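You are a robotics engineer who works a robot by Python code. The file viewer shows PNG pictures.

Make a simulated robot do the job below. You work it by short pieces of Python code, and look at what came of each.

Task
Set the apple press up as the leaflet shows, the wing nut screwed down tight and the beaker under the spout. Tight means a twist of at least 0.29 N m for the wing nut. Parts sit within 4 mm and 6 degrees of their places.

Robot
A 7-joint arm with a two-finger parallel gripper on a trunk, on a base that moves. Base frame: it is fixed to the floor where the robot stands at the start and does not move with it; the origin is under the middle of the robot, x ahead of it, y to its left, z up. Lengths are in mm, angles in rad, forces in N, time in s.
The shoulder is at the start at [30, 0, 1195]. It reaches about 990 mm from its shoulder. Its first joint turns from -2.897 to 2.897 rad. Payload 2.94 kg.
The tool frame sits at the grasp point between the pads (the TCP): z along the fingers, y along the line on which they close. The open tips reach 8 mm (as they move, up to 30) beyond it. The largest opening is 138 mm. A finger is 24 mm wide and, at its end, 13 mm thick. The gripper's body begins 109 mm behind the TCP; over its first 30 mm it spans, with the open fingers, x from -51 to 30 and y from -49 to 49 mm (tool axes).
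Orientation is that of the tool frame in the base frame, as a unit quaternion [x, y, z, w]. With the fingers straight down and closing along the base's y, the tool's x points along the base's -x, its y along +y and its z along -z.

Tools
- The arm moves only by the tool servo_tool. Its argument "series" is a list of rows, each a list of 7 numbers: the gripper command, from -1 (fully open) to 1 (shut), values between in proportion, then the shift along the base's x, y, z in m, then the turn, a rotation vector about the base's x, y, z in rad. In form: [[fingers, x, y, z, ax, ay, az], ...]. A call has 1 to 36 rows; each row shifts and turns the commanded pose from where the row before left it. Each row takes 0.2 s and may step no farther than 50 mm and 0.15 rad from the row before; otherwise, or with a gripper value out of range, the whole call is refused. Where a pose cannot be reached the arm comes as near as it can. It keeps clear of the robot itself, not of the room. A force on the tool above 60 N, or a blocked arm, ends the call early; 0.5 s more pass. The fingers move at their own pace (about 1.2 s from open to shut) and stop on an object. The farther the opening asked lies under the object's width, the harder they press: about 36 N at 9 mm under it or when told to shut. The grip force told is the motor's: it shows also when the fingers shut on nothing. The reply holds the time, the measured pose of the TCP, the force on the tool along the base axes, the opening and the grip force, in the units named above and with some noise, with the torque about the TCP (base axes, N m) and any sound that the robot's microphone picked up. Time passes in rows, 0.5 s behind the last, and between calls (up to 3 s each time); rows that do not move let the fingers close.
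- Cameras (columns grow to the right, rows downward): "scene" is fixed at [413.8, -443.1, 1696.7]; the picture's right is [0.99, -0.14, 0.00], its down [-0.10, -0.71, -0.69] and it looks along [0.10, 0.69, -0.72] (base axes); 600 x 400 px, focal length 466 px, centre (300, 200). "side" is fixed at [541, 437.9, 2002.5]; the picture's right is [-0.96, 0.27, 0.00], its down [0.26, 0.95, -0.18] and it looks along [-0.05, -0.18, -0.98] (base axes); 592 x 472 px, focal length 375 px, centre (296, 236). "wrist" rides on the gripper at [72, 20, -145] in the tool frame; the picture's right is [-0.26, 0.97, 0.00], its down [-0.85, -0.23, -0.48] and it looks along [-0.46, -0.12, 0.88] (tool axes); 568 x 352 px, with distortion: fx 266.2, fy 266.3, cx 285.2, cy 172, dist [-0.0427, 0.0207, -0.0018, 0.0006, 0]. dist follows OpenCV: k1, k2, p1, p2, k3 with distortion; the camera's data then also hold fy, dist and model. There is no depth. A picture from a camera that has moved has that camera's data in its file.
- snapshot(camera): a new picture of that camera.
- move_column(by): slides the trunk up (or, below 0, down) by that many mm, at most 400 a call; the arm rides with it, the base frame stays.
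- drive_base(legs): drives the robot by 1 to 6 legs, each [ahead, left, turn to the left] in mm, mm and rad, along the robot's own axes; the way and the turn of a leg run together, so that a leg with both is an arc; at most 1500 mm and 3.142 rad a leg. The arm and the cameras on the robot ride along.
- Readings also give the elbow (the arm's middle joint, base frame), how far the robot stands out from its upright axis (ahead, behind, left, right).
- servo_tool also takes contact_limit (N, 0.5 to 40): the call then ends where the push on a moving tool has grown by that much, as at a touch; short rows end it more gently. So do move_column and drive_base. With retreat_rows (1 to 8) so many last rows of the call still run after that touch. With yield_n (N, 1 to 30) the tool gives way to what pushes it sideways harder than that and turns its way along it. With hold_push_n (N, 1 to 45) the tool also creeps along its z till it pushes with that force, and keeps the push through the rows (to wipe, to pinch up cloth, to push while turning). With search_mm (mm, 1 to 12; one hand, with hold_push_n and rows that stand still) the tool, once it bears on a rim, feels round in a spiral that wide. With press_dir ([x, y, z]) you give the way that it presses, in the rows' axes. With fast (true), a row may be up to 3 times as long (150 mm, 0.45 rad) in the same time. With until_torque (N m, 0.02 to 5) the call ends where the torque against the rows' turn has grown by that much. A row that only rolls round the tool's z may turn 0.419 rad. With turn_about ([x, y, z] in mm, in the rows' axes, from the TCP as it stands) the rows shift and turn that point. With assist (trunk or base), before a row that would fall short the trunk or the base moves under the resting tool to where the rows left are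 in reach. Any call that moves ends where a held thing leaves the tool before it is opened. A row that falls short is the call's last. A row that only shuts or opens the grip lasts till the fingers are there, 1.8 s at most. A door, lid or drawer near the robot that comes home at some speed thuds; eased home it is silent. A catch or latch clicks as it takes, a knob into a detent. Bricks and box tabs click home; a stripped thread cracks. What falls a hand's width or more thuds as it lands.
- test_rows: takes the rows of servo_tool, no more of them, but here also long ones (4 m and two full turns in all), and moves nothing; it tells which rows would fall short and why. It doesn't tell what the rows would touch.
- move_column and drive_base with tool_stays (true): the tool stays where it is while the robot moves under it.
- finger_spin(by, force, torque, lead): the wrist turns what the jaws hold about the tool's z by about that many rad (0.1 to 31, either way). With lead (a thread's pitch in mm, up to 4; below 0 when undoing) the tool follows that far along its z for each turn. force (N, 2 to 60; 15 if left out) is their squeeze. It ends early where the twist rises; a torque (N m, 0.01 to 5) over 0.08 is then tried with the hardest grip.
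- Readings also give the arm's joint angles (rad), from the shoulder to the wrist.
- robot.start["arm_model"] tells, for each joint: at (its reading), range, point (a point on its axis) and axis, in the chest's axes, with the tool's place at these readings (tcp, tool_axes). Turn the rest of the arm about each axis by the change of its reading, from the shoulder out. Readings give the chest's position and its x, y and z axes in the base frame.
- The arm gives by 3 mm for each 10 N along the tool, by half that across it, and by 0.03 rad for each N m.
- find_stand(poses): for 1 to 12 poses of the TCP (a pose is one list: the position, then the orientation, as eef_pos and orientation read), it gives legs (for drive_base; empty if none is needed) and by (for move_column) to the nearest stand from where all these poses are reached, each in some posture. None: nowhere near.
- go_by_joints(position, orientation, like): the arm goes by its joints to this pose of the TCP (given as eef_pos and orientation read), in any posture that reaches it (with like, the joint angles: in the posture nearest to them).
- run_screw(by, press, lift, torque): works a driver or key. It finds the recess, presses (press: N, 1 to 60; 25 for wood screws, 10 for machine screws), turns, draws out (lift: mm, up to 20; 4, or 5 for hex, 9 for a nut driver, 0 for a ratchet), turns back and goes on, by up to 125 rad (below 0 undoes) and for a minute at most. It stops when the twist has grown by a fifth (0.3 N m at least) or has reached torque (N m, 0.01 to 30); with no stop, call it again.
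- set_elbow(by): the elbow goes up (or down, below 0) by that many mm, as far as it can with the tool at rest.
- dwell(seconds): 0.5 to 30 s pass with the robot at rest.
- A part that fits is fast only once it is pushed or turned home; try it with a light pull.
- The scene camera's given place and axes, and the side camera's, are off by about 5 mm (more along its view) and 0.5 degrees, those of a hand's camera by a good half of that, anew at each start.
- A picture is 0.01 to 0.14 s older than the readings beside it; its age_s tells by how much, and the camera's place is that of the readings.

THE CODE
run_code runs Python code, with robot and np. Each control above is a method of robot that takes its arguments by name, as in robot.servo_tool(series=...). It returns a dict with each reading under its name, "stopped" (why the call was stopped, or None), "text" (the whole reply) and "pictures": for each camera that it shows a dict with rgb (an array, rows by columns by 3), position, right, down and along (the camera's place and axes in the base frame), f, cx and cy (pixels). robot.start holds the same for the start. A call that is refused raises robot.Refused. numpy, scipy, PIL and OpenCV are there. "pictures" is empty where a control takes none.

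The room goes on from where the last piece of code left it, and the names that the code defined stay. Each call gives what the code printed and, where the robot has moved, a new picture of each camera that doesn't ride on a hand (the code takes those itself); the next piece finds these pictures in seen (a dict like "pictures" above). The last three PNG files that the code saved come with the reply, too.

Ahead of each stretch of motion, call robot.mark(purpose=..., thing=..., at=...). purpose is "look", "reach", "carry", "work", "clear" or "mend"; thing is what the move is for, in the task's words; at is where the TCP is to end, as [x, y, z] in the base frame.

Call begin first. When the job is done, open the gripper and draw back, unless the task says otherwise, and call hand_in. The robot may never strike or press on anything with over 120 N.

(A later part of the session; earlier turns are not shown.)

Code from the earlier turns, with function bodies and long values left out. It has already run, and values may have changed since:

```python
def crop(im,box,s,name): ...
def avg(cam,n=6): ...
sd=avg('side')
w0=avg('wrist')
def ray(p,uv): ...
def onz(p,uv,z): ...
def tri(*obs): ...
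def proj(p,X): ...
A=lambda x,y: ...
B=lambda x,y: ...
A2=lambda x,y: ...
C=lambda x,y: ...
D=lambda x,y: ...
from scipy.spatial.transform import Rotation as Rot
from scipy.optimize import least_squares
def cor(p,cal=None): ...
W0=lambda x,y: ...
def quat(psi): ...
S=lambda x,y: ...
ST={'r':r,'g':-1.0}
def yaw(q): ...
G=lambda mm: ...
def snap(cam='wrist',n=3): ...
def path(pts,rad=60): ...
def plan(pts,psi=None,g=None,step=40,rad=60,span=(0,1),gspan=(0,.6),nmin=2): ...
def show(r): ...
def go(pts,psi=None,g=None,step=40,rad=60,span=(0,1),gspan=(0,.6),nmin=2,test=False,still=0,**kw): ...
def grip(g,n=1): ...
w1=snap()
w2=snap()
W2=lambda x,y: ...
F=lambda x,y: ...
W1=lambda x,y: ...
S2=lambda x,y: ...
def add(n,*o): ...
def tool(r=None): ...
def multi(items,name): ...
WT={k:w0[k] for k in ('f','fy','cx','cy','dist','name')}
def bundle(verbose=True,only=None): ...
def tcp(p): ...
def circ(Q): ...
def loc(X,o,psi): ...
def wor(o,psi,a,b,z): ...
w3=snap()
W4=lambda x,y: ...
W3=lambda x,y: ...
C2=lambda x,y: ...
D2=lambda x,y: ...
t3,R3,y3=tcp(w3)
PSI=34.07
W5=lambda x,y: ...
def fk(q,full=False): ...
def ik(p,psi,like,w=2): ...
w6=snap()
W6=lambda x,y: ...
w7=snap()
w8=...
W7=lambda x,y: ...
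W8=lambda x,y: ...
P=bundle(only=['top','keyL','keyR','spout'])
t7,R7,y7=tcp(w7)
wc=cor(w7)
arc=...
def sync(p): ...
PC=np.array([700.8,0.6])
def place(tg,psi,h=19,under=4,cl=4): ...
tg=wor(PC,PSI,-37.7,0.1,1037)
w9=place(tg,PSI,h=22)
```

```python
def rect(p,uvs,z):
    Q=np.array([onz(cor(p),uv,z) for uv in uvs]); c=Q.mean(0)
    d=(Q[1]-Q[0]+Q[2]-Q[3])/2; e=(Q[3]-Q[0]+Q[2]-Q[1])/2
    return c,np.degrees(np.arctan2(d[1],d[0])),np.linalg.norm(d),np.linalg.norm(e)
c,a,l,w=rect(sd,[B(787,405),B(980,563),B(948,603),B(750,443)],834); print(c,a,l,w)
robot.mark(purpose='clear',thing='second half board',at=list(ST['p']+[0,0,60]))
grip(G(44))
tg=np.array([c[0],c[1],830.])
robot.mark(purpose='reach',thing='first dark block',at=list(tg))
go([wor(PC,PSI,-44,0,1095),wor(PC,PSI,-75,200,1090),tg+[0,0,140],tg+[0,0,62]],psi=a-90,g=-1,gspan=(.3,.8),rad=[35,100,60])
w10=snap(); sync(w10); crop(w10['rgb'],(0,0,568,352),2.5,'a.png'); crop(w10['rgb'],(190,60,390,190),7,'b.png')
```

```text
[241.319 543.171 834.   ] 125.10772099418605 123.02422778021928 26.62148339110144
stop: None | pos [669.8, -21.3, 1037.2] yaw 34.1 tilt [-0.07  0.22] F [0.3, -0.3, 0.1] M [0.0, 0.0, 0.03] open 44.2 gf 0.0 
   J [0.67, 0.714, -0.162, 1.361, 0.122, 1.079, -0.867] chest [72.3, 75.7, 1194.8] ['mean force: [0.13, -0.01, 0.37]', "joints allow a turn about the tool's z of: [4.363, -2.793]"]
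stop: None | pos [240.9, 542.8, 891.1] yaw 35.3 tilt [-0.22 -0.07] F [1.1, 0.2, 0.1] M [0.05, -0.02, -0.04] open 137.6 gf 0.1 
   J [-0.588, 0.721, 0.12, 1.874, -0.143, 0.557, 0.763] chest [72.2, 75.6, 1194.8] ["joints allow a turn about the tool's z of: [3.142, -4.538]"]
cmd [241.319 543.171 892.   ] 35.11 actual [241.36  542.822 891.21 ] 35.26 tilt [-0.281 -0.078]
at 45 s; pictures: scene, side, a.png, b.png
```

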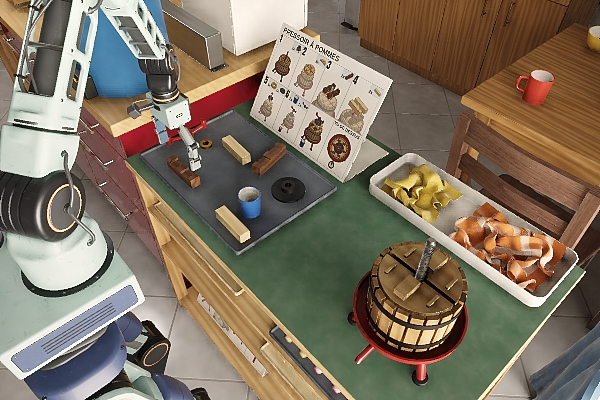

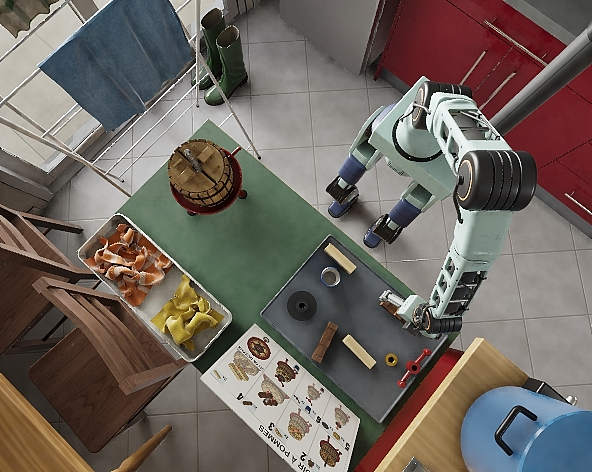

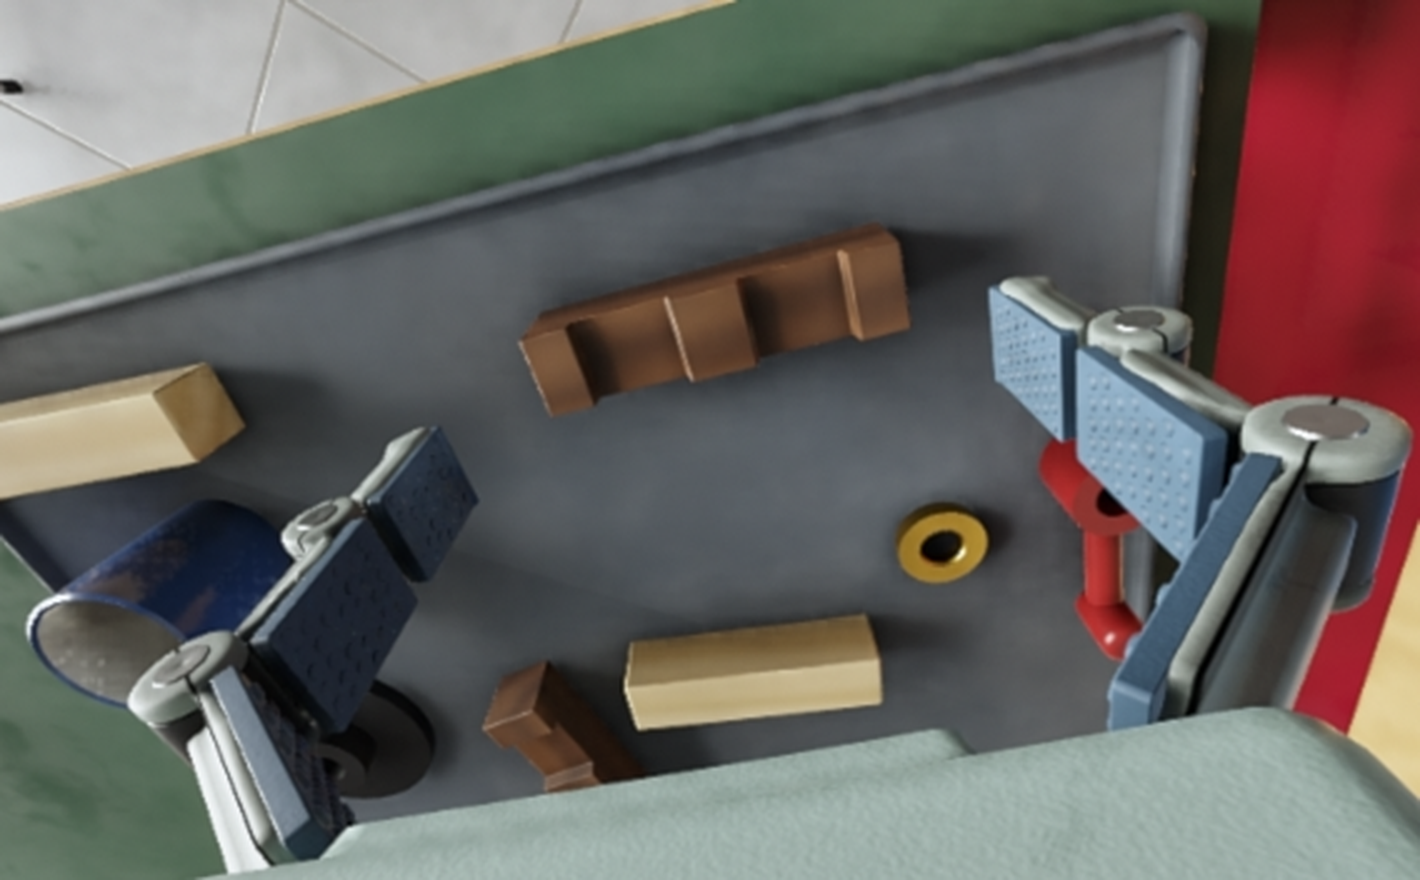

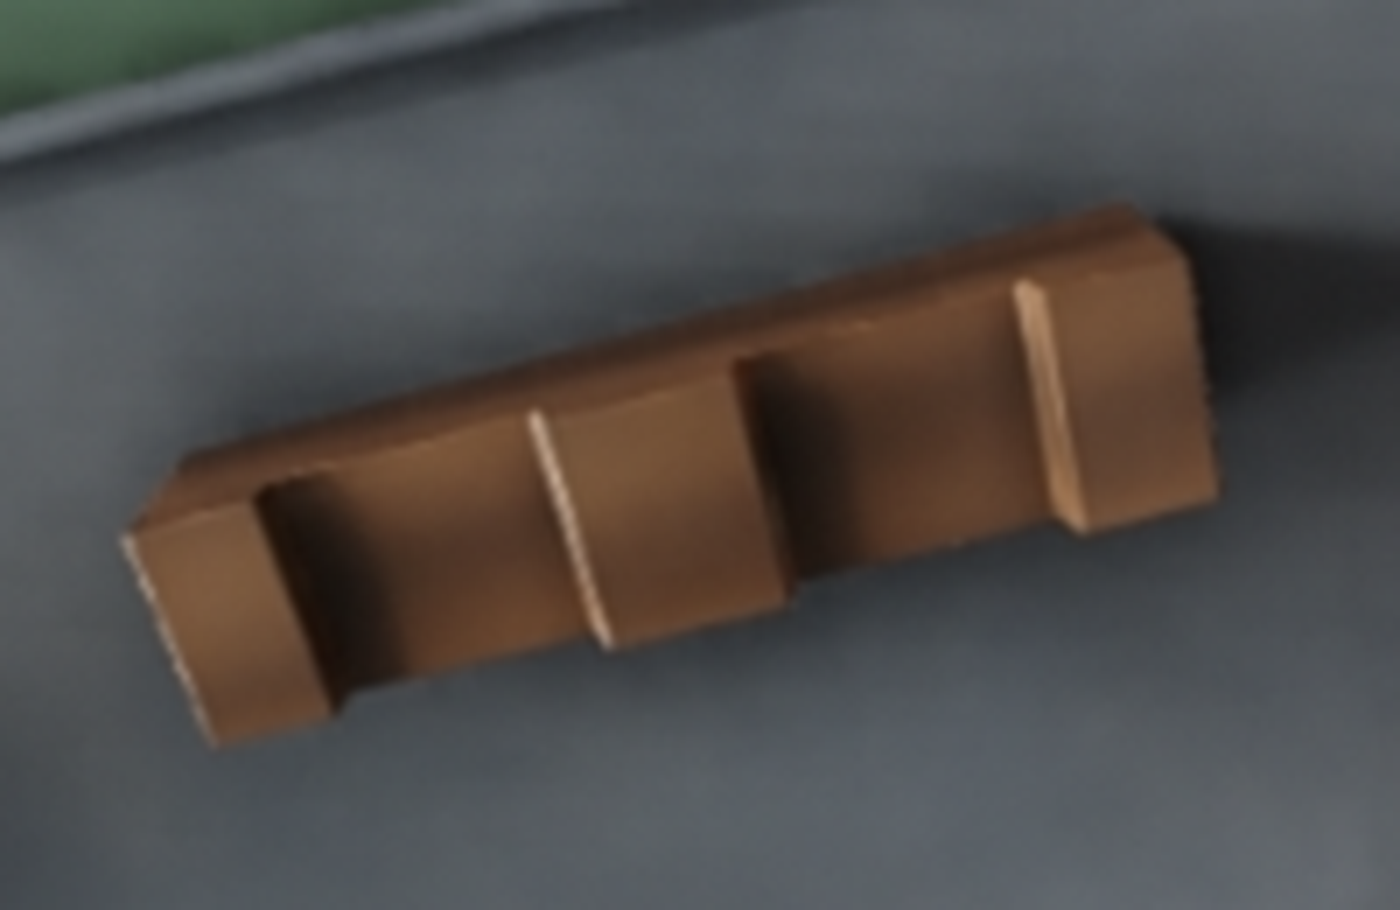

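```python
W10=lambda x,y:(190+x/7,60+y/7)
add('D1a',(w10,W10(213,751)),(w3,F(724,86)),(w2,F(714,79)),(w1,W1(686,374)),(w0,W0(803,430)))
add('washer',(w10,F(943,547)));add('D2a',(w10,F(484,727))); add('L2c',(w10,F(882,703))); add('L2d',(w10,F(637,730)))
P=bundle(only=['D1a','washer','D2a','L2c','L2d','top'])
for z in (833,834,835): print(rect(w10,[W10(121,538),W10(1188,256),W10(1219,497),W10(213,751)],z))
c,a,l,w=rect(w10,[W10(121,538),W10(1188,256),W10(1219,497),W10(213,751)],834.3)
print([loc(onz(cor(w10),W10(*k),834.3),c,a-90) for k in [(335,715),(606,652),(790,603),(1086,536)]])
print([[loc(onz(cor(w10),W10(*k),z),c,a-90) for k in [(185,457),(1122,200)]] for z in (805,807,809)])
print([[loc(onz(cor(w10),W10(*k),z),c,a-90) for k in [(1055,518),(1013,283)]] for z in (827,829,831)])
tg=np.array([c[0],c[1],829.5])
if np.linalg.norm(tg[:2]-ST['p'][:2])<5:
    robot.mark(purpose='reach',thing='first dark block',at=list(tg))
    go([tg+[0,0,28],tg],psi=a-90,step=18,rad=15)
    grip(1)
    w11=snap(); sync(w11); crop(w11['rgb'],(0,0,568,352),2.5,'a.png')
```

```text
{'scene': array([ 0.334, -5.351,  1.356, -0.282,  0.417, -0.196]), 'side': array([ 0.793, -0.159, 12.564, -0.163,  0.129, -0.252]), 'wrist': array([ 0.244,  0.135,  4.398,  0.17 , -0.022, -0.149])} wrist sd [0.196 0.503 1.183 0.038 0.043 0.044] fing [11.503 69.026  7.667 25.116 28.571] [-0.1 -0.3  0.  -0.4 -0.8 -0.1 -1.3  0.3  0.4  0.1  1.2  0.4 -0.7 -0.4 -0.1  0.3  0.9]
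washer [301.2 666.9 814.8] [0.5 0.9 1.6] [0.3, 0.1, 0.6, 0.1, 0.8, 1.1, 0.9]
top [ 700.5    0.5 1107.7] [0.6 0.3 1.5] [0.4, 0.3, 0.5, 1.5, 0.9]
L2c [374.9 672.5 833.3] [0.6 0.6 1.5] [0.4, 1.2, 0.5, 0.4, 1.1]
L2d [429.6 576.9 833.2] [0.7 0.5 1.5] [0.7, 1.0, 0.4, 1.2]
D2a [451.3 510.3 833.7] [0.8 0.4 1.4] [1.1, 0.8, 0.4, 2.5, 0.9]
D1a [285.6 502.2 838.5] [0.5 0.4 1.8] [0.2, 0.8, 0.6, 0.2, 0.5]
(array([242.007, 543.22 , 833.   ]), np.float64(125.4767617381603), np.float64(121.60130463697172), np.float64(27.954210340249173))
(array([241.668, 543.096, 834.   ]), np.float64(125.4767617381603), np.float64(120.99355911371451), np.float64(27.814499288289717))
(array([241.329, 542.971, 835.   ]), np.float64(125.4767617381603), np.float64(120.3858135904573), np.float64(27.674788236330194))
[array([ 13.358, -44.549]), array([ 13.967, -11.24 ]), array([13.608, 10.861]), array([14.432, 45.063])]
[[array([-13.86 , -59.923]), array([-14.188,  59.988])], [array([-14.346, -59.231]), array([-14.671,  59.628])], [array([-14.832, -58.54 ]), array([-15.154,  59.268])]]
[[array([14.357, 42.882]), array([-13.774,  43.046])], [array([13.545, 42.649]), array([-14.312,  42.812])], [array([12.734, 42.417]), array([-14.85 ,  42.578])]]
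stop: None | pos [242.9, 543.6, 829.8] yaw 35.3 tilt [-0.22 -0.07] F [0.5, 0.5, 0.2] M [0.02, -0.02, -0.02] open 137.6 gf 0.1 
   J [-0.609, 0.862, 0.093, 1.845, -0.157, 0.445, 0.771] chest [72.3, 75.7, 1194.8] ["joints allow a turn about the tool's z of: [3.316, -4.538]"]
stop: None | pos [240.7, 543.3, 832.0] yaw 35.4 tilt [-0.14  0.07] F [0.6, -0.1, -0.2] M [0.02, -0.02, -0.02] open 120.2 gf 35.9 
   J [-0.611, 0.86, 0.093, 1.845, -0.157, 0.443, 0.773] chest [72.3, 75.7, 1194.8] ['mean force: [0.01, 0.34, 0.27]', "joints allow a turn about the tool's z of: [3.316, -4.538]"]
cmd [241.567 543.058 829.5  ] 35.48 actual [241.203 543.6   831.415] 35.36 tilt [-0.267  0.091]
at 48 s; pictures: scene, side, a.png
```

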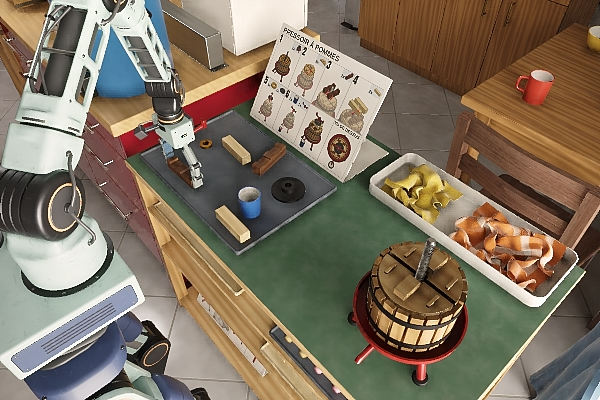

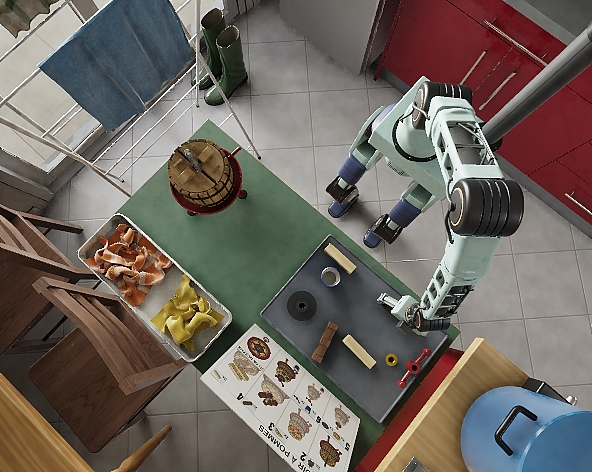

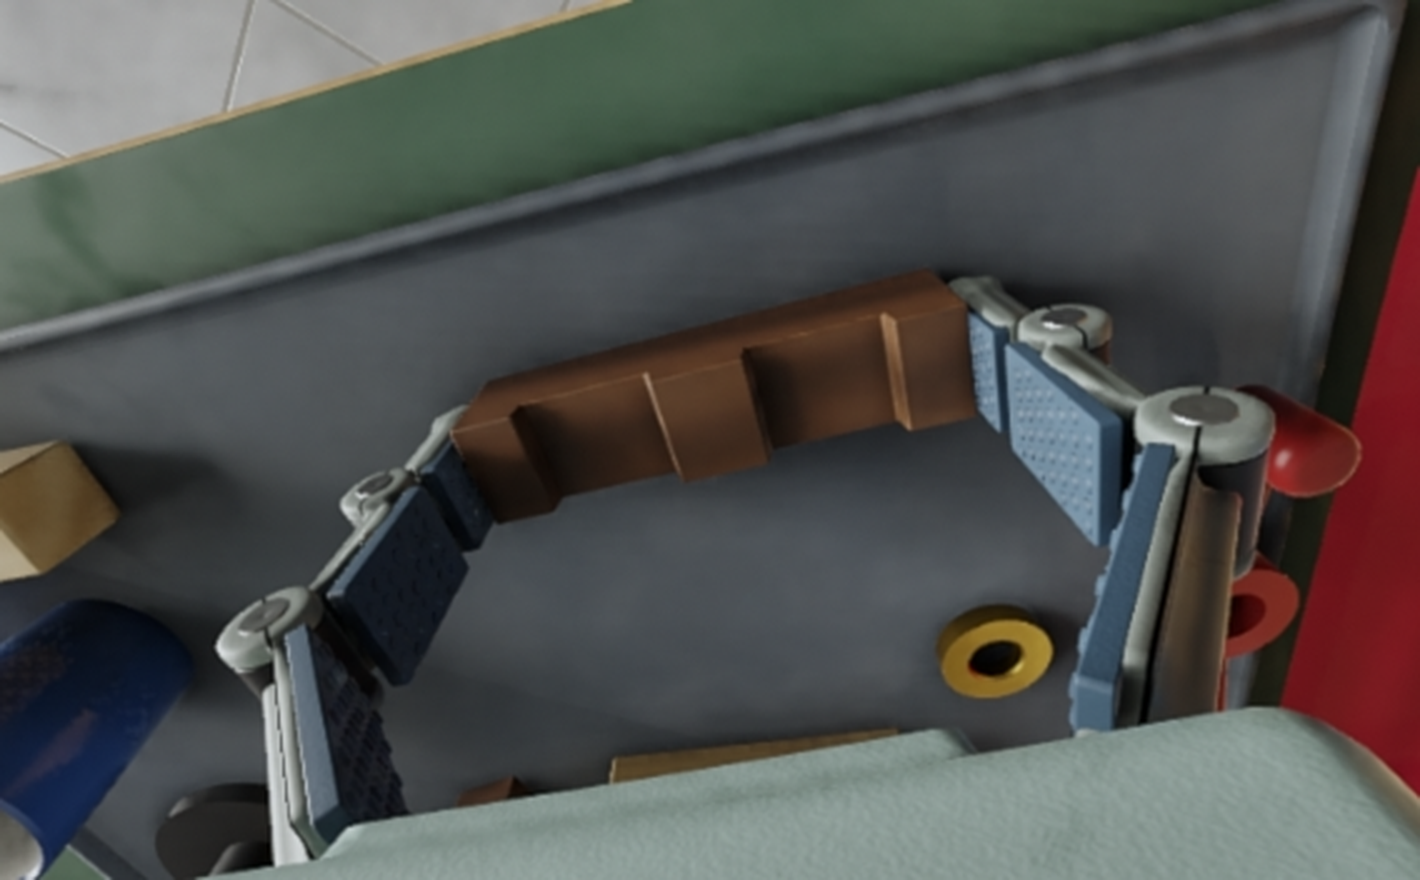

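```python
zg=ST['p'][2]
robot.mark(purpose='carry',thing='first dark block',at=list(wor(PC,PSI,0,-27.7,1028.5)))
go([ST['p']+[0,0,130],wor(PC,PSI,-12,190,1160),wor(PC,PSI,0,-29,1153)],psi=PSI-90,rad=[80,110],span=(.1,.85))
w12=snap(); sync(w12); crop(w12['rgb'],(0,0,568,352),2.5,'a.png'); crop(w12['rgb'],(165,30,405,230),6,'b.png')
```

```text
stop: None | pos [717.1, -23.7, 1152.1] yaw -55.5 tilt [-0.1   0.05] F [0.5, -0.2, -0.9] M [-0.04, 0.01, -0.02] open 120.2 gf 35.8 
   J [0.583, 0.812, -0.408, 0.888, 0.293, 1.489, 0.651] chest [72.3, 75.7, 1194.8] ["joints allow a turn about the tool's z of: [2.443, -4.014]"]
cmd [ 717.046  -23.422 1153.   ] -55.93 actual [ 716.846  -23.588 1152.012] -55.58 tilt [-0.159  0.091]
at 54 s; pictures: scene, side, a.png, b.png
```

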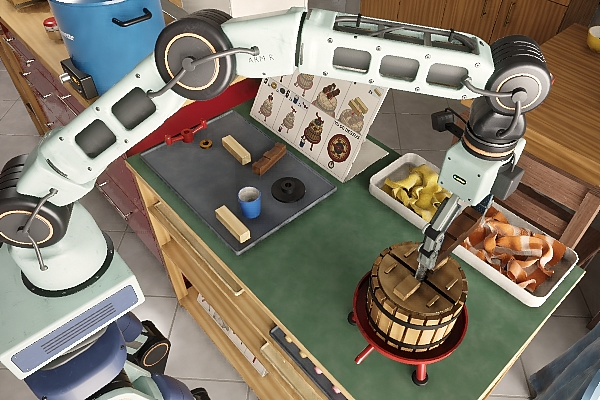

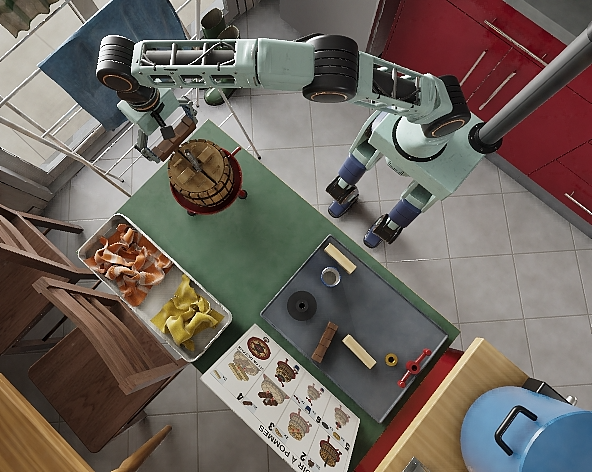

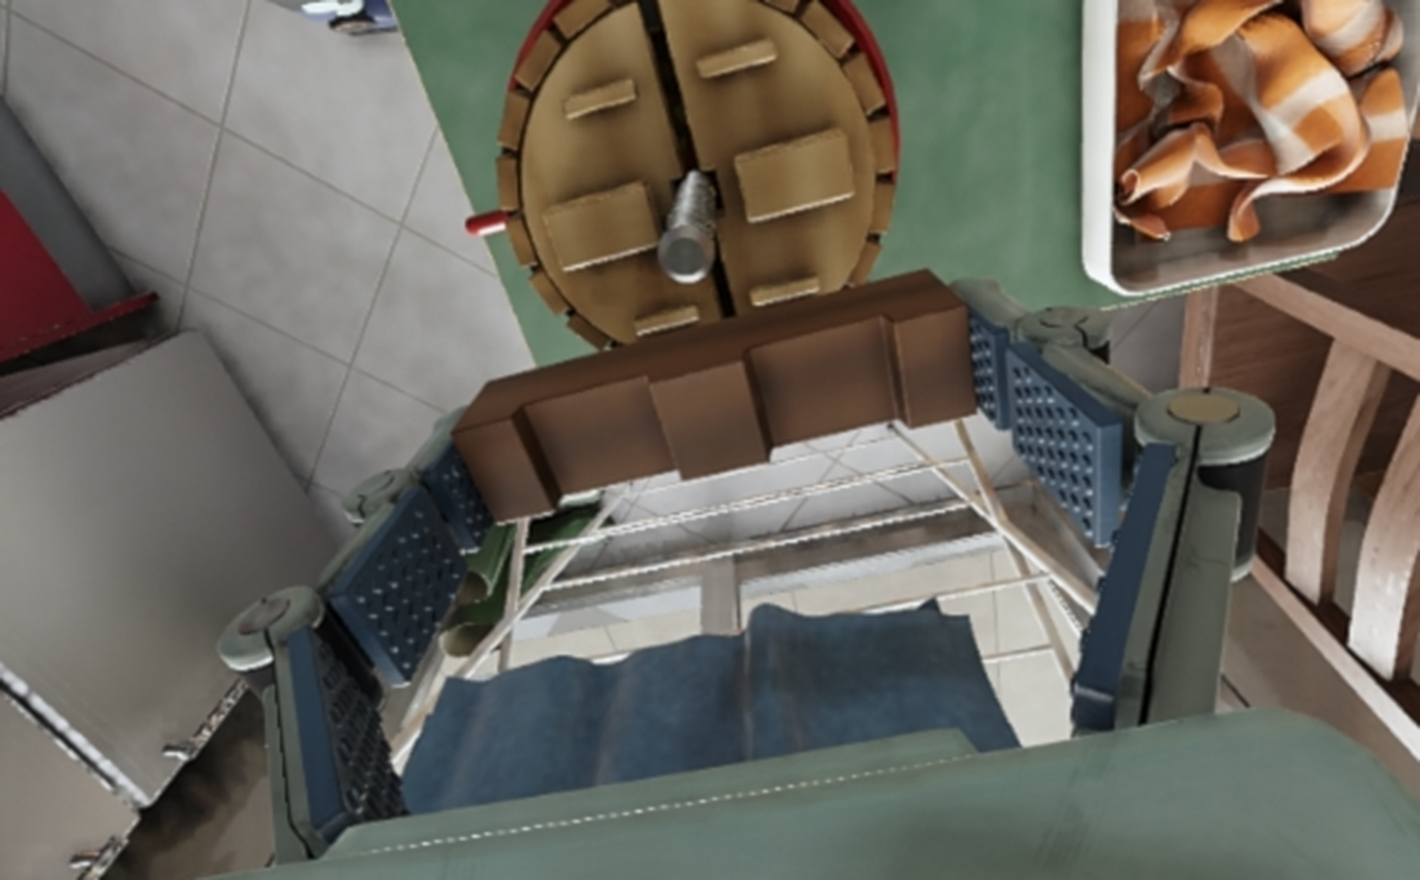

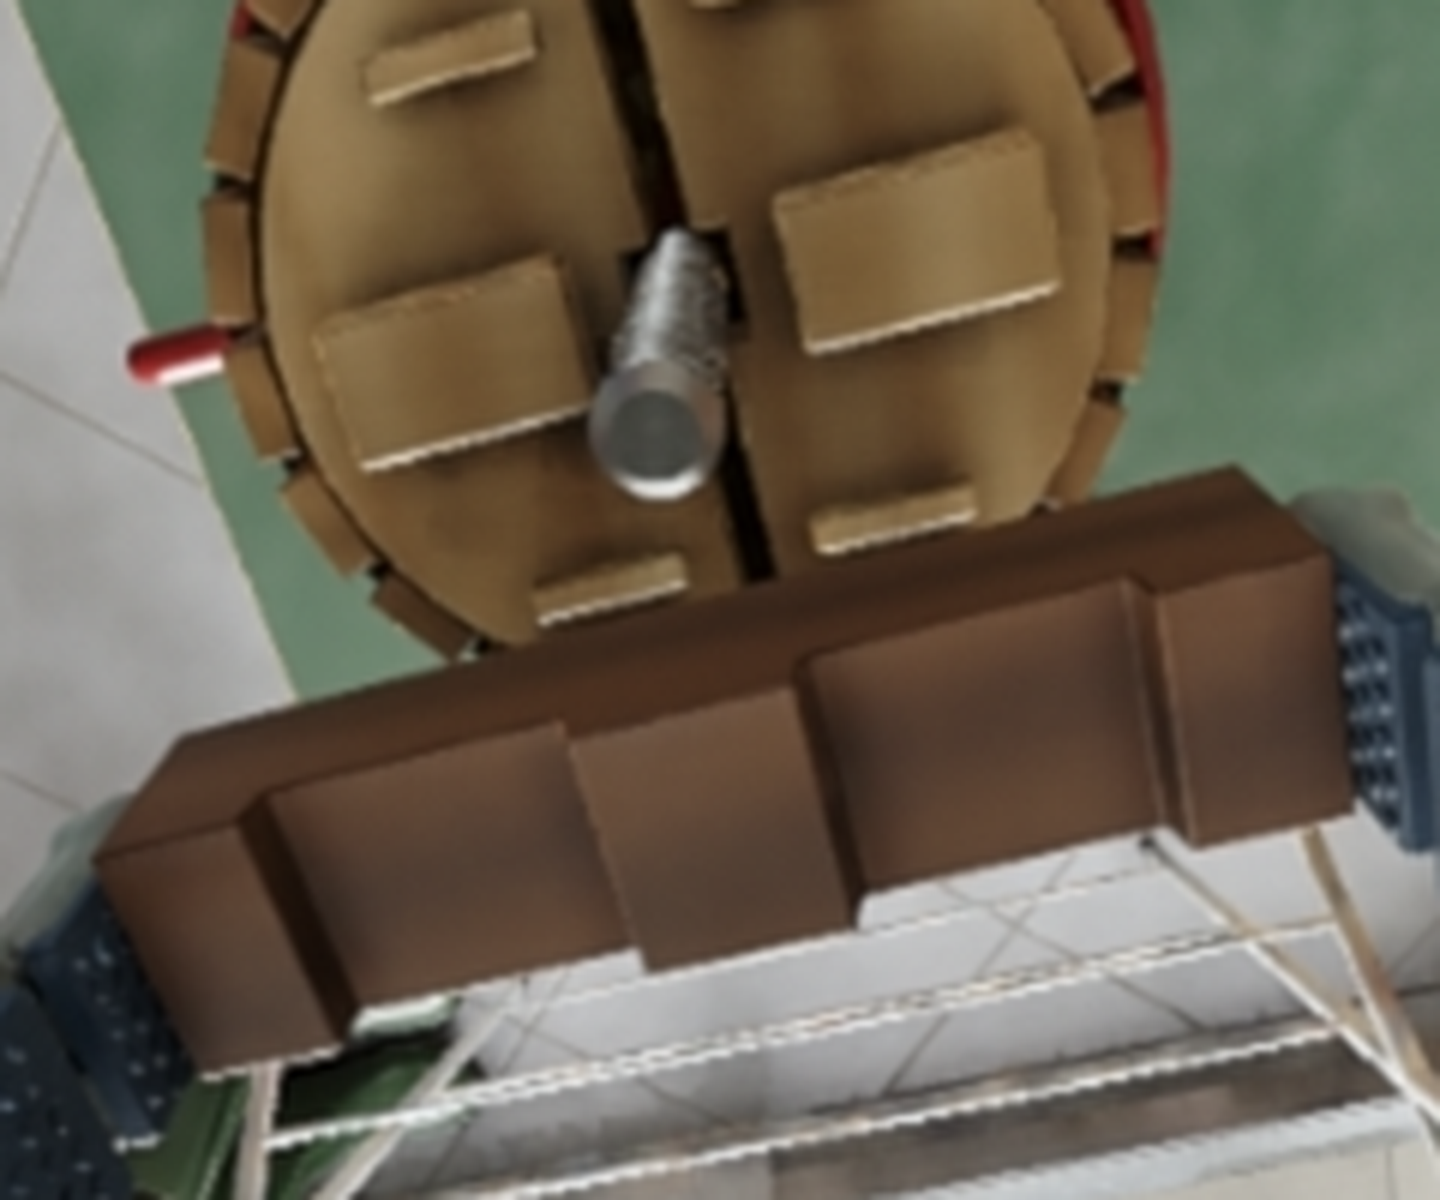

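```python
W12=lambda x,y:(165+x/6,30+y/6)
add('top',(w12,W12(657,432))); add('spout',(w12,W12(140,362)))
P=bundle(only=['top','spout','keyL','keyR'])
wc=cor(w12)
print('top',loc(onz(wc,W12(657,432),1107.5),PC,PSI))
for n,k,z in [('h',(362,473),1016.3),('h',(583,412),1016.3),('h',(811,356),1016.3),('h',(1060,290),1016.3),('hl',(318,342),1016.3),('hl',(555,272),1016.3),('hl',(775,204),1016.3),('hl',(1038,138),1016.3),
  ('r',(540,628),1009),('r',(688,588),1009),('r',(817,556),1009),('r',(977,515),1009),('ri',(536,592),1003.5),('ri',(968,483),1003.5),('l',(372,107),1009),('l',(537,55),1009)]:
    print(n,loc(onz(wc,W12(*k),z),PC,PSI))
print([loc(onz(wc,F(*k),1009),PC,PSI) for k in [(702,78),(777,57)]])
def intool(model,uvs,x0=(0,0,0,0,0,0),tilt=True):
    # model in level frame: a ahead (-tool x), b left (tool y), c up (-tool z)
    wt=cor(WT); model=np.array(model,float)
    def f(x):
        X=Rot.from_rotvec(np.radians(x[3:])).apply(model)+x[:3]
        return np.r_[(proj(wt,X*[-1,1,-1])-np.array(uvs)).ravel(),x[3:5]*(0.2 if tilt else 100)]
    s=least_squares(f,np.array(x0,float)); return s.x,np.abs(s.fun).max()
DM=[(-14,-60,0),(-14,60,0),(14,60,0),(14,-60,0),(-14,-60,-29),(-14,60,-29)]
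uv=[W12(93,862),W12(1331,552),W12(1352,808),W12(203,1077),W12(188,738),W12(1232,463)]
print(intool(DM,uv),intool(DM,uv,tilt=False))
```

```text
{'scene': array([ 0.452, -5.544,  1.623, -0.29 ,  0.41 , -0.179]), 'side': array([ 0.712, -0.185, 12.652, -0.167,  0.135, -0.246]), 'wrist': array([ 0.255,  0.129,  4.444,  0.167, -0.018, -0.148])} wrist sd [0.191 0.502 1.085 0.038 0.043 0.043] fing [11.498 69.011  7.663 25.105 28.554] [-0.1 -0.3  0.  -0.5 -0.8 -0.2 -1.3  0.2  0.4 -0.   1.1  0.3 -0.7 -0.4 -0.1  0.3  0.9]
top [ 700.4    0.5 1107.7] [0.4 0.3 1.3] [0.6, 0.3, 0.5, 1.4, 0.9, 0.2]
spout [578.8 -81.3 877.9] [0.7 0.8 1.9] [0.4, 0.1, 1.3, 0.3]
keyL [661.8  58.6 997.1] [0.5 0.7 2.2] [0.8, 1.3, 0.7, 0.7]
keyR [739.6 -56.4 998.5] [0.7 0.5 1.9] [0.6, 0.4, 0.7, 1.3]
top [-0.447  0.214]
h [-61.804 -13.49 ]
h [-21.186 -13.25 ]
h [ 18.88  -14.014]
h [ 61.408 -13.939]
hl [-61.161   9.463]
hl [-18.989   9.949]
hl [18.735 10.961]
hl [61.747 10.048]
r [-41.803 -51.163]
r [-12.797 -50.636]
r [ 11.767 -50.694]
r [ 41.654 -50.495]
ri [-41.516 -45.876]
ri [ 41.59 -45.94]
l [-41.193  41.351]
l [-12.859  41.721]
[array([13.425, 41.875]), array([42.522, 41.568])]
(array([-0.226,  0.188,  3.762, -0.381,  0.105,  0.127]), np.float64(1.3475773644150593)) (array([-0.295, -0.001,  3.887, -0.   ,  0.   ,  0.296]), np.float64(1.469866637400827))
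at 54 s; pictures: none, as the robot has not moved
```

```python
PC=np.array([700.6,0.5])
def place(tg,psi,h=19,under=4,cl=4,step=25):
    go([tg+[0,0,h]],psi=psi,step=step)
    q=snap(n=1); sync(q); err=ST['p']-tg; print('err',loc(ST['p'],tg,PSI)); ST['mid']=q
    if np.hypot(*err[:2])<3:
        go([tg+[0,0,h-4],tg+[0,0,-under]],psi=psi,step=3,rad=1,contact_limit=cl)
    w=snap(); sync(w); print('end',loc(ST['p'],tg,PSI),ST['p'][2]-tg[2]); return w
tg=wor(PC,PSI,0,-28.6,1028.6)
robot.mark(purpose='carry',thing='first dark block',at=list(tg))
w13=place(tg,PSI-90-.2,h=23)
crop(w13['rgb'],(0,0,568,352),2.5,'a.png')
```

```text
stop: None | pos [716.7, -22.4, 1050.5] yaw -56.1 tilt [-0.15 -0.05] F [0.2, 0.1, 0.0] M [-0.02, 0.02, 0.02] open 120.2 gf 35.6 
   J [0.564, 0.867, -0.389, 1.086, 0.311, 1.246, 0.632] chest [72.3, 75.7, 1194.8] ["joints allow a turn about the tool's z of: [2.618, -4.014]"]
cmd [ 716.622  -23.191 1051.6  ] -56.13 actual [ 717.34   -22.848 1050.588] -56.09 tilt [-0.151  0.129]
err [ 0.787 -0.118]
stop: stopped in row 11: the force on the tool changed by as much as was asked; the commanded pose now lies on the row's line, as far along as the tool got | pos [717.2, -23.4, 1028.2] yaw -56.1 tilt [-0.1   0.05] F [0.0, -0.3, 0.7] M [0.03, -0.05, 0.03] open 120.2 gf 35.5 
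   J [0.564, 0.887, -0.382, 1.115, 0.318, 1.196, 0.625] chest [72.2, 75.7, 1194.8] ["joints allow a turn about the tool's z of: [2.618, -4.014]", "stopped in row 11: the force on the tool changed by as much as was asked; the commanded pose now lies on the row's line, as far along as the tool got"]
cmd [ 717.2  -23.4 1028.2] -56.05 actual [ 717.166  -23.365 1028.83 ] -56.12 tilt [-0.059  0.166]
end [ 0.354 -0.449] 0.23008801316996141
at 58 s; pictures: scene, side, a.png
```

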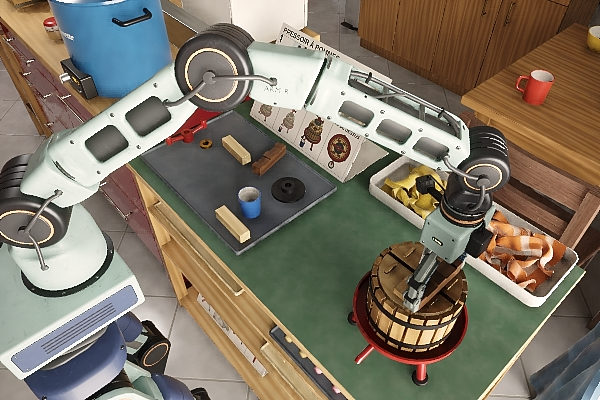

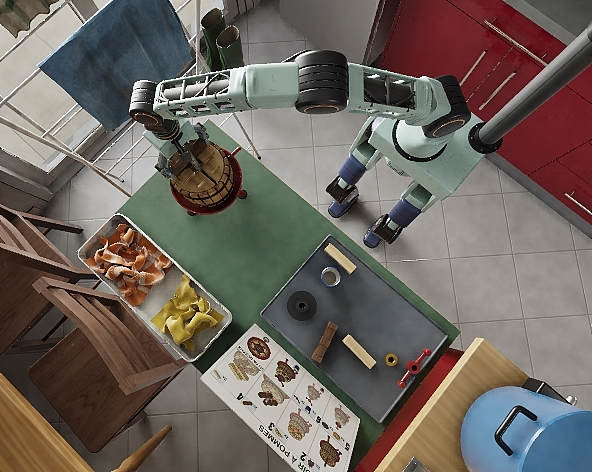

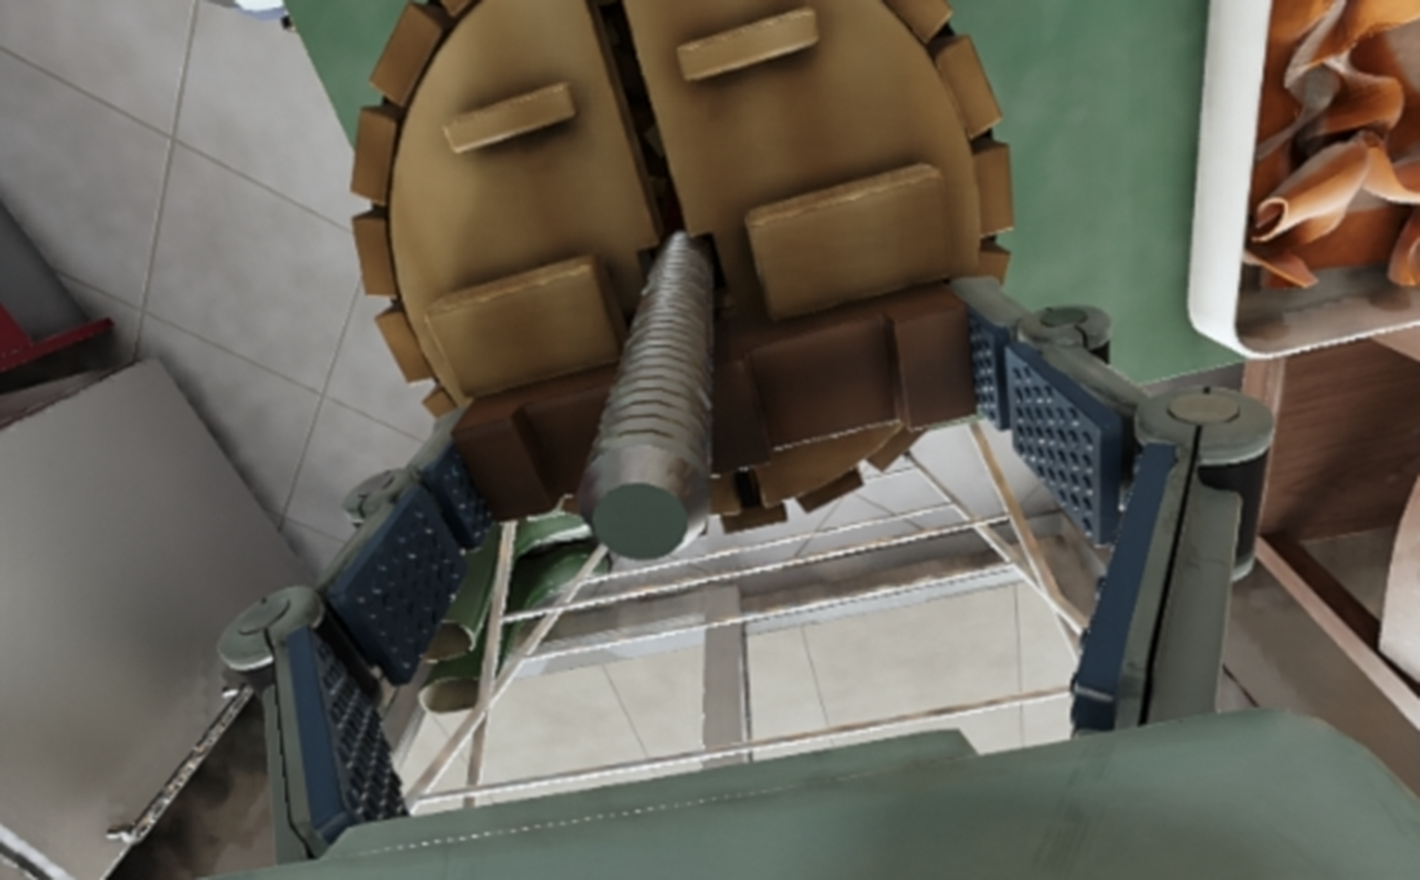

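```python
add('top',(w13,F(640,521)))
wc=cor(w13)
print([loc(onz(wc,F(*k),z),PC,PSI) for k,z in [((455,154),1009),((577,114),1009),((686,82),1009),((819,40),1009),((425,320),1016.3),((588,266),1016.3),((747,224),1016.3),((941,178),1016.3),((772,321),1016.3),((950,276),1016.3)]])
c,a,l,w=rect(w6,[F(203,213),F(445,494),F(503,463),F(266,167)],834.5); print(c,a,l,w)
robot.mark(purpose='clear',thing='first dark block',at=list(ST['p']+[0,0,60]))
grip(-1)
tg=np.array([c[0],c[1],830.])
robot.mark(purpose='reach',thing='second dark block',at=list(tg))
go([wor(PC,PSI,0,-28,1095),wor(PC,PSI,0,170,1090),tg+[0,0,140],tg+[0,0,55]],psi=a-90,span=(.4,.9),rad=[35,80,60])
w14=snap(); sync(w14); crop(w14['rgb'],(0,0,568,352),2.5,'a.png'); crop(w14['rgb'],(190,60,390,190),7,'b.png')
```

```text
[array([-41.324,  41.356]), array([-11.49 ,  41.634]), array([13.607, 41.292]), array([43.05 , 41.568]), array([-62.112,   8.669]), array([-18.971,  10.447]), array([19.161,  9.935]), array([62.905,  8.452]), array([ 19.499, -13.948]), array([ 62.522, -14.098])]
[481.891 564.107 834.5  ] 47.49973434088905 119.23927358603706 28.10195123979241
stop: None | pos [717.2, -23.4, 1028.3] yaw -56.1 tilt [-0.1   0.05] F [-0.6, 0.3, 0.1] M [0.0, 0.01, 0.0] open 138.3 gf 0.0 
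   J [0.564, 0.887, -0.382, 1.115, 0.318, 1.196, 0.625] chest [72.3, 75.7, 1194.8] ['mean force: [-0.42, 0.2, 0.48]', "joints allow a turn about the tool's z of: [2.618, -4.014]"]
stop: None | pos [480.6, 564.2, 881.5] yaw -42.7 tilt [0.04 0.11] F [-0.2, -0.2, 0.3] M [0.02, 0.01, -0.02] open 138.3 gf 0.0 
   J [-0.433, 1.016, -0.204, 1.285, 0.23, 0.864, 1.496] chest [72.3, 75.7, 1194.8] ["joints allow a turn about the tool's z of: [1.92, -5.236]"]
cmd [481.891 564.107 885.   ] -42.5 actual [480.811 564.25  882.262] -42.75 tilt [-0.02   0.144]
at 64 s; pictures: scene, side, a.png, b.png
```

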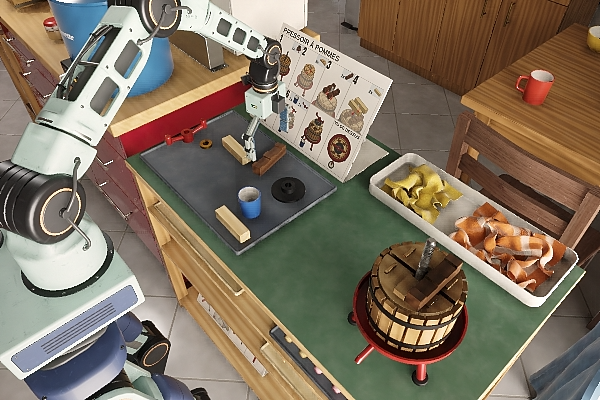

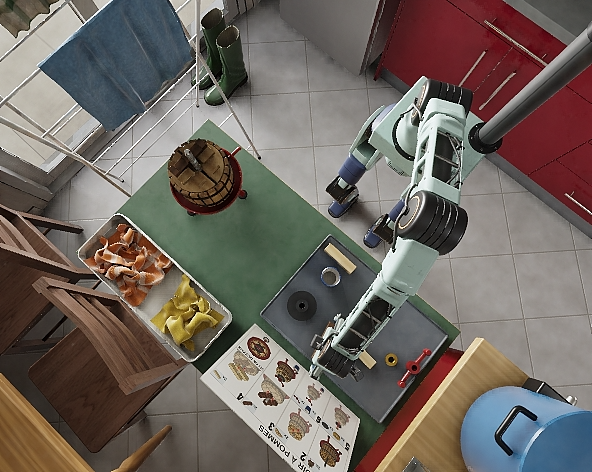

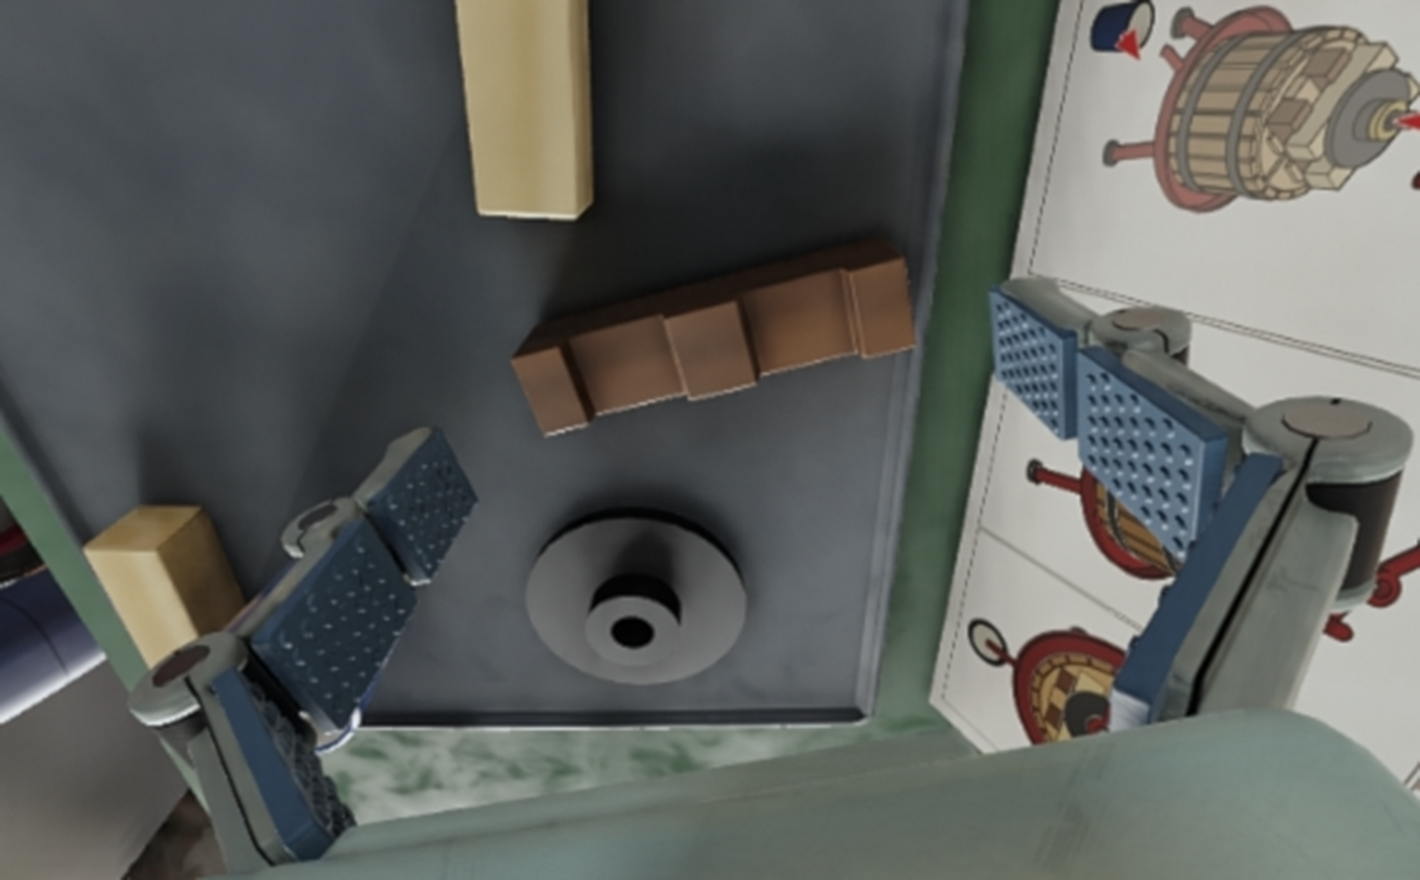

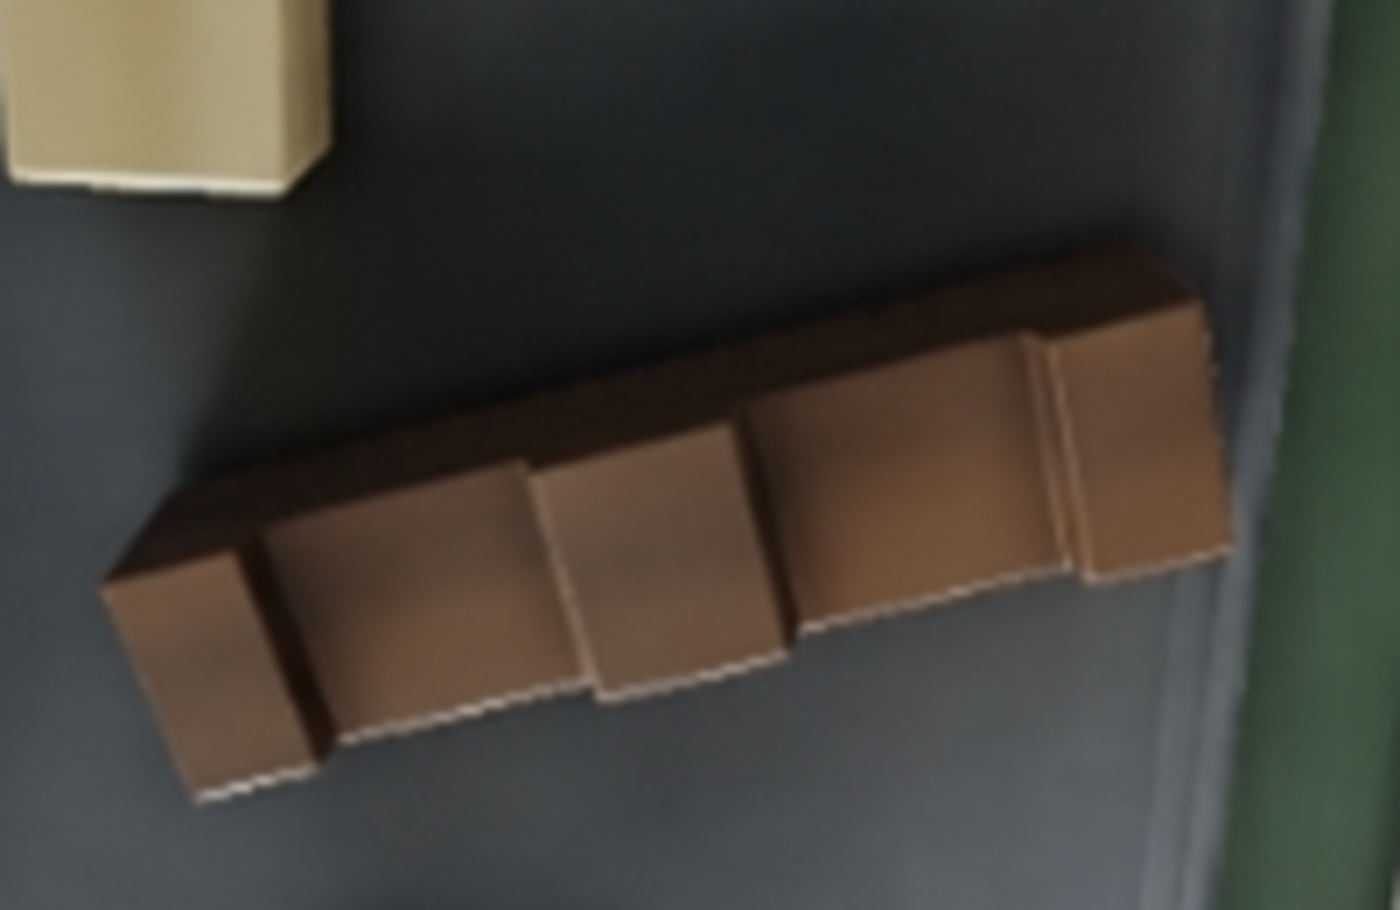

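```python
c,a,l,w=rect(w14,[W10(101,585),W10(1202,298),W10(1235,551),W10(196,805)],835); print(c,a,l,w)
tg=np.array([c[0],c[1],832.])
robot.mark(purpose='reach',thing='second dark block',at=list(tg))
go([tg+[0,0,25],tg],psi=a-90,step=18,rad=15)
grip(1)
w15=snap(); sync(w15); zg=ST['p'][2]
if 117<ST['r']['opening']<123:
    robot.mark(purpose='carry',thing='second dark block',at=list(wor(PC,PSI,0,26.4,1029)))
    go([ST['p']+[0,0,120],wor(PC,PSI,5,200,1095),wor(PC,PSI,0,34,1078)],psi=PSI-90,rad=[70,90],span=(.1,.8))
    w16=snap(); sync(w16); crop(w16['rgb'],(0,0,568,352),2.5,'a.png'); crop(w16['rgb'],(165,30,405,230),6,'b.png')
```

```text
[482.364 562.261 835.   ] 47.29777283322274 120.58371234225204 28.34369006498801
stop: None | pos [482.2, 562.5, 833.8] yaw -42.7 tilt [0.04 0.11] F [0.3, 0.4, -0.2] M [0.0, -0.02, -0.01] open 138.3 gf 0.0 
   J [-0.417, 1.108, -0.192, 1.258, 0.243, 0.798, 1.484] chest [72.3, 75.7, 1194.8] ["joints allow a turn about the tool's z of: [1.92, -5.236]"]
stop: None | pos [482.0, 562.3, 833.3] yaw -42.7 tilt [0.04 0.11] F [0.8, -0.6, -0.3] M [-0.01, 0.0, 0.03] open 120.0 gf 34.9 
   J [-0.417, 1.107, -0.192, 1.258, 0.243, 0.798, 1.484] chest [72.2, 75.7, 1194.8] ['mean force: [0.09, -0.39, 0.33]', "joints allow a turn about the tool's z of: [1.92, -5.236]"]
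cmd [482.364 562.261 832.   ] -42.7 actual [482.635 561.923 833.822] -42.71 tilt [-0.161  0.138]
stop: None | pos [681.5, 28.7, 1077.7] yaw -55.9 tilt [ 0.25 -0.26] F [0.1, 0.4, -1.4] M [-0.02, 0.0, 0.01] open 120.0 gf 35.8 
   J [0.435, 0.709, -0.408, 1.297, 0.278, 1.19, 0.696] chest [72.2, 75.7, 1194.8] ["joints allow a turn about the tool's z of: [2.618, -4.363]"]
cmd [ 681.553   28.664 1078.   ] -55.93 actual [ 681.897   29.204 1078.171] -55.96 tilt [ 0.172 -0.213]
at 71 s; pictures: scene, side, a.png, b.png
```

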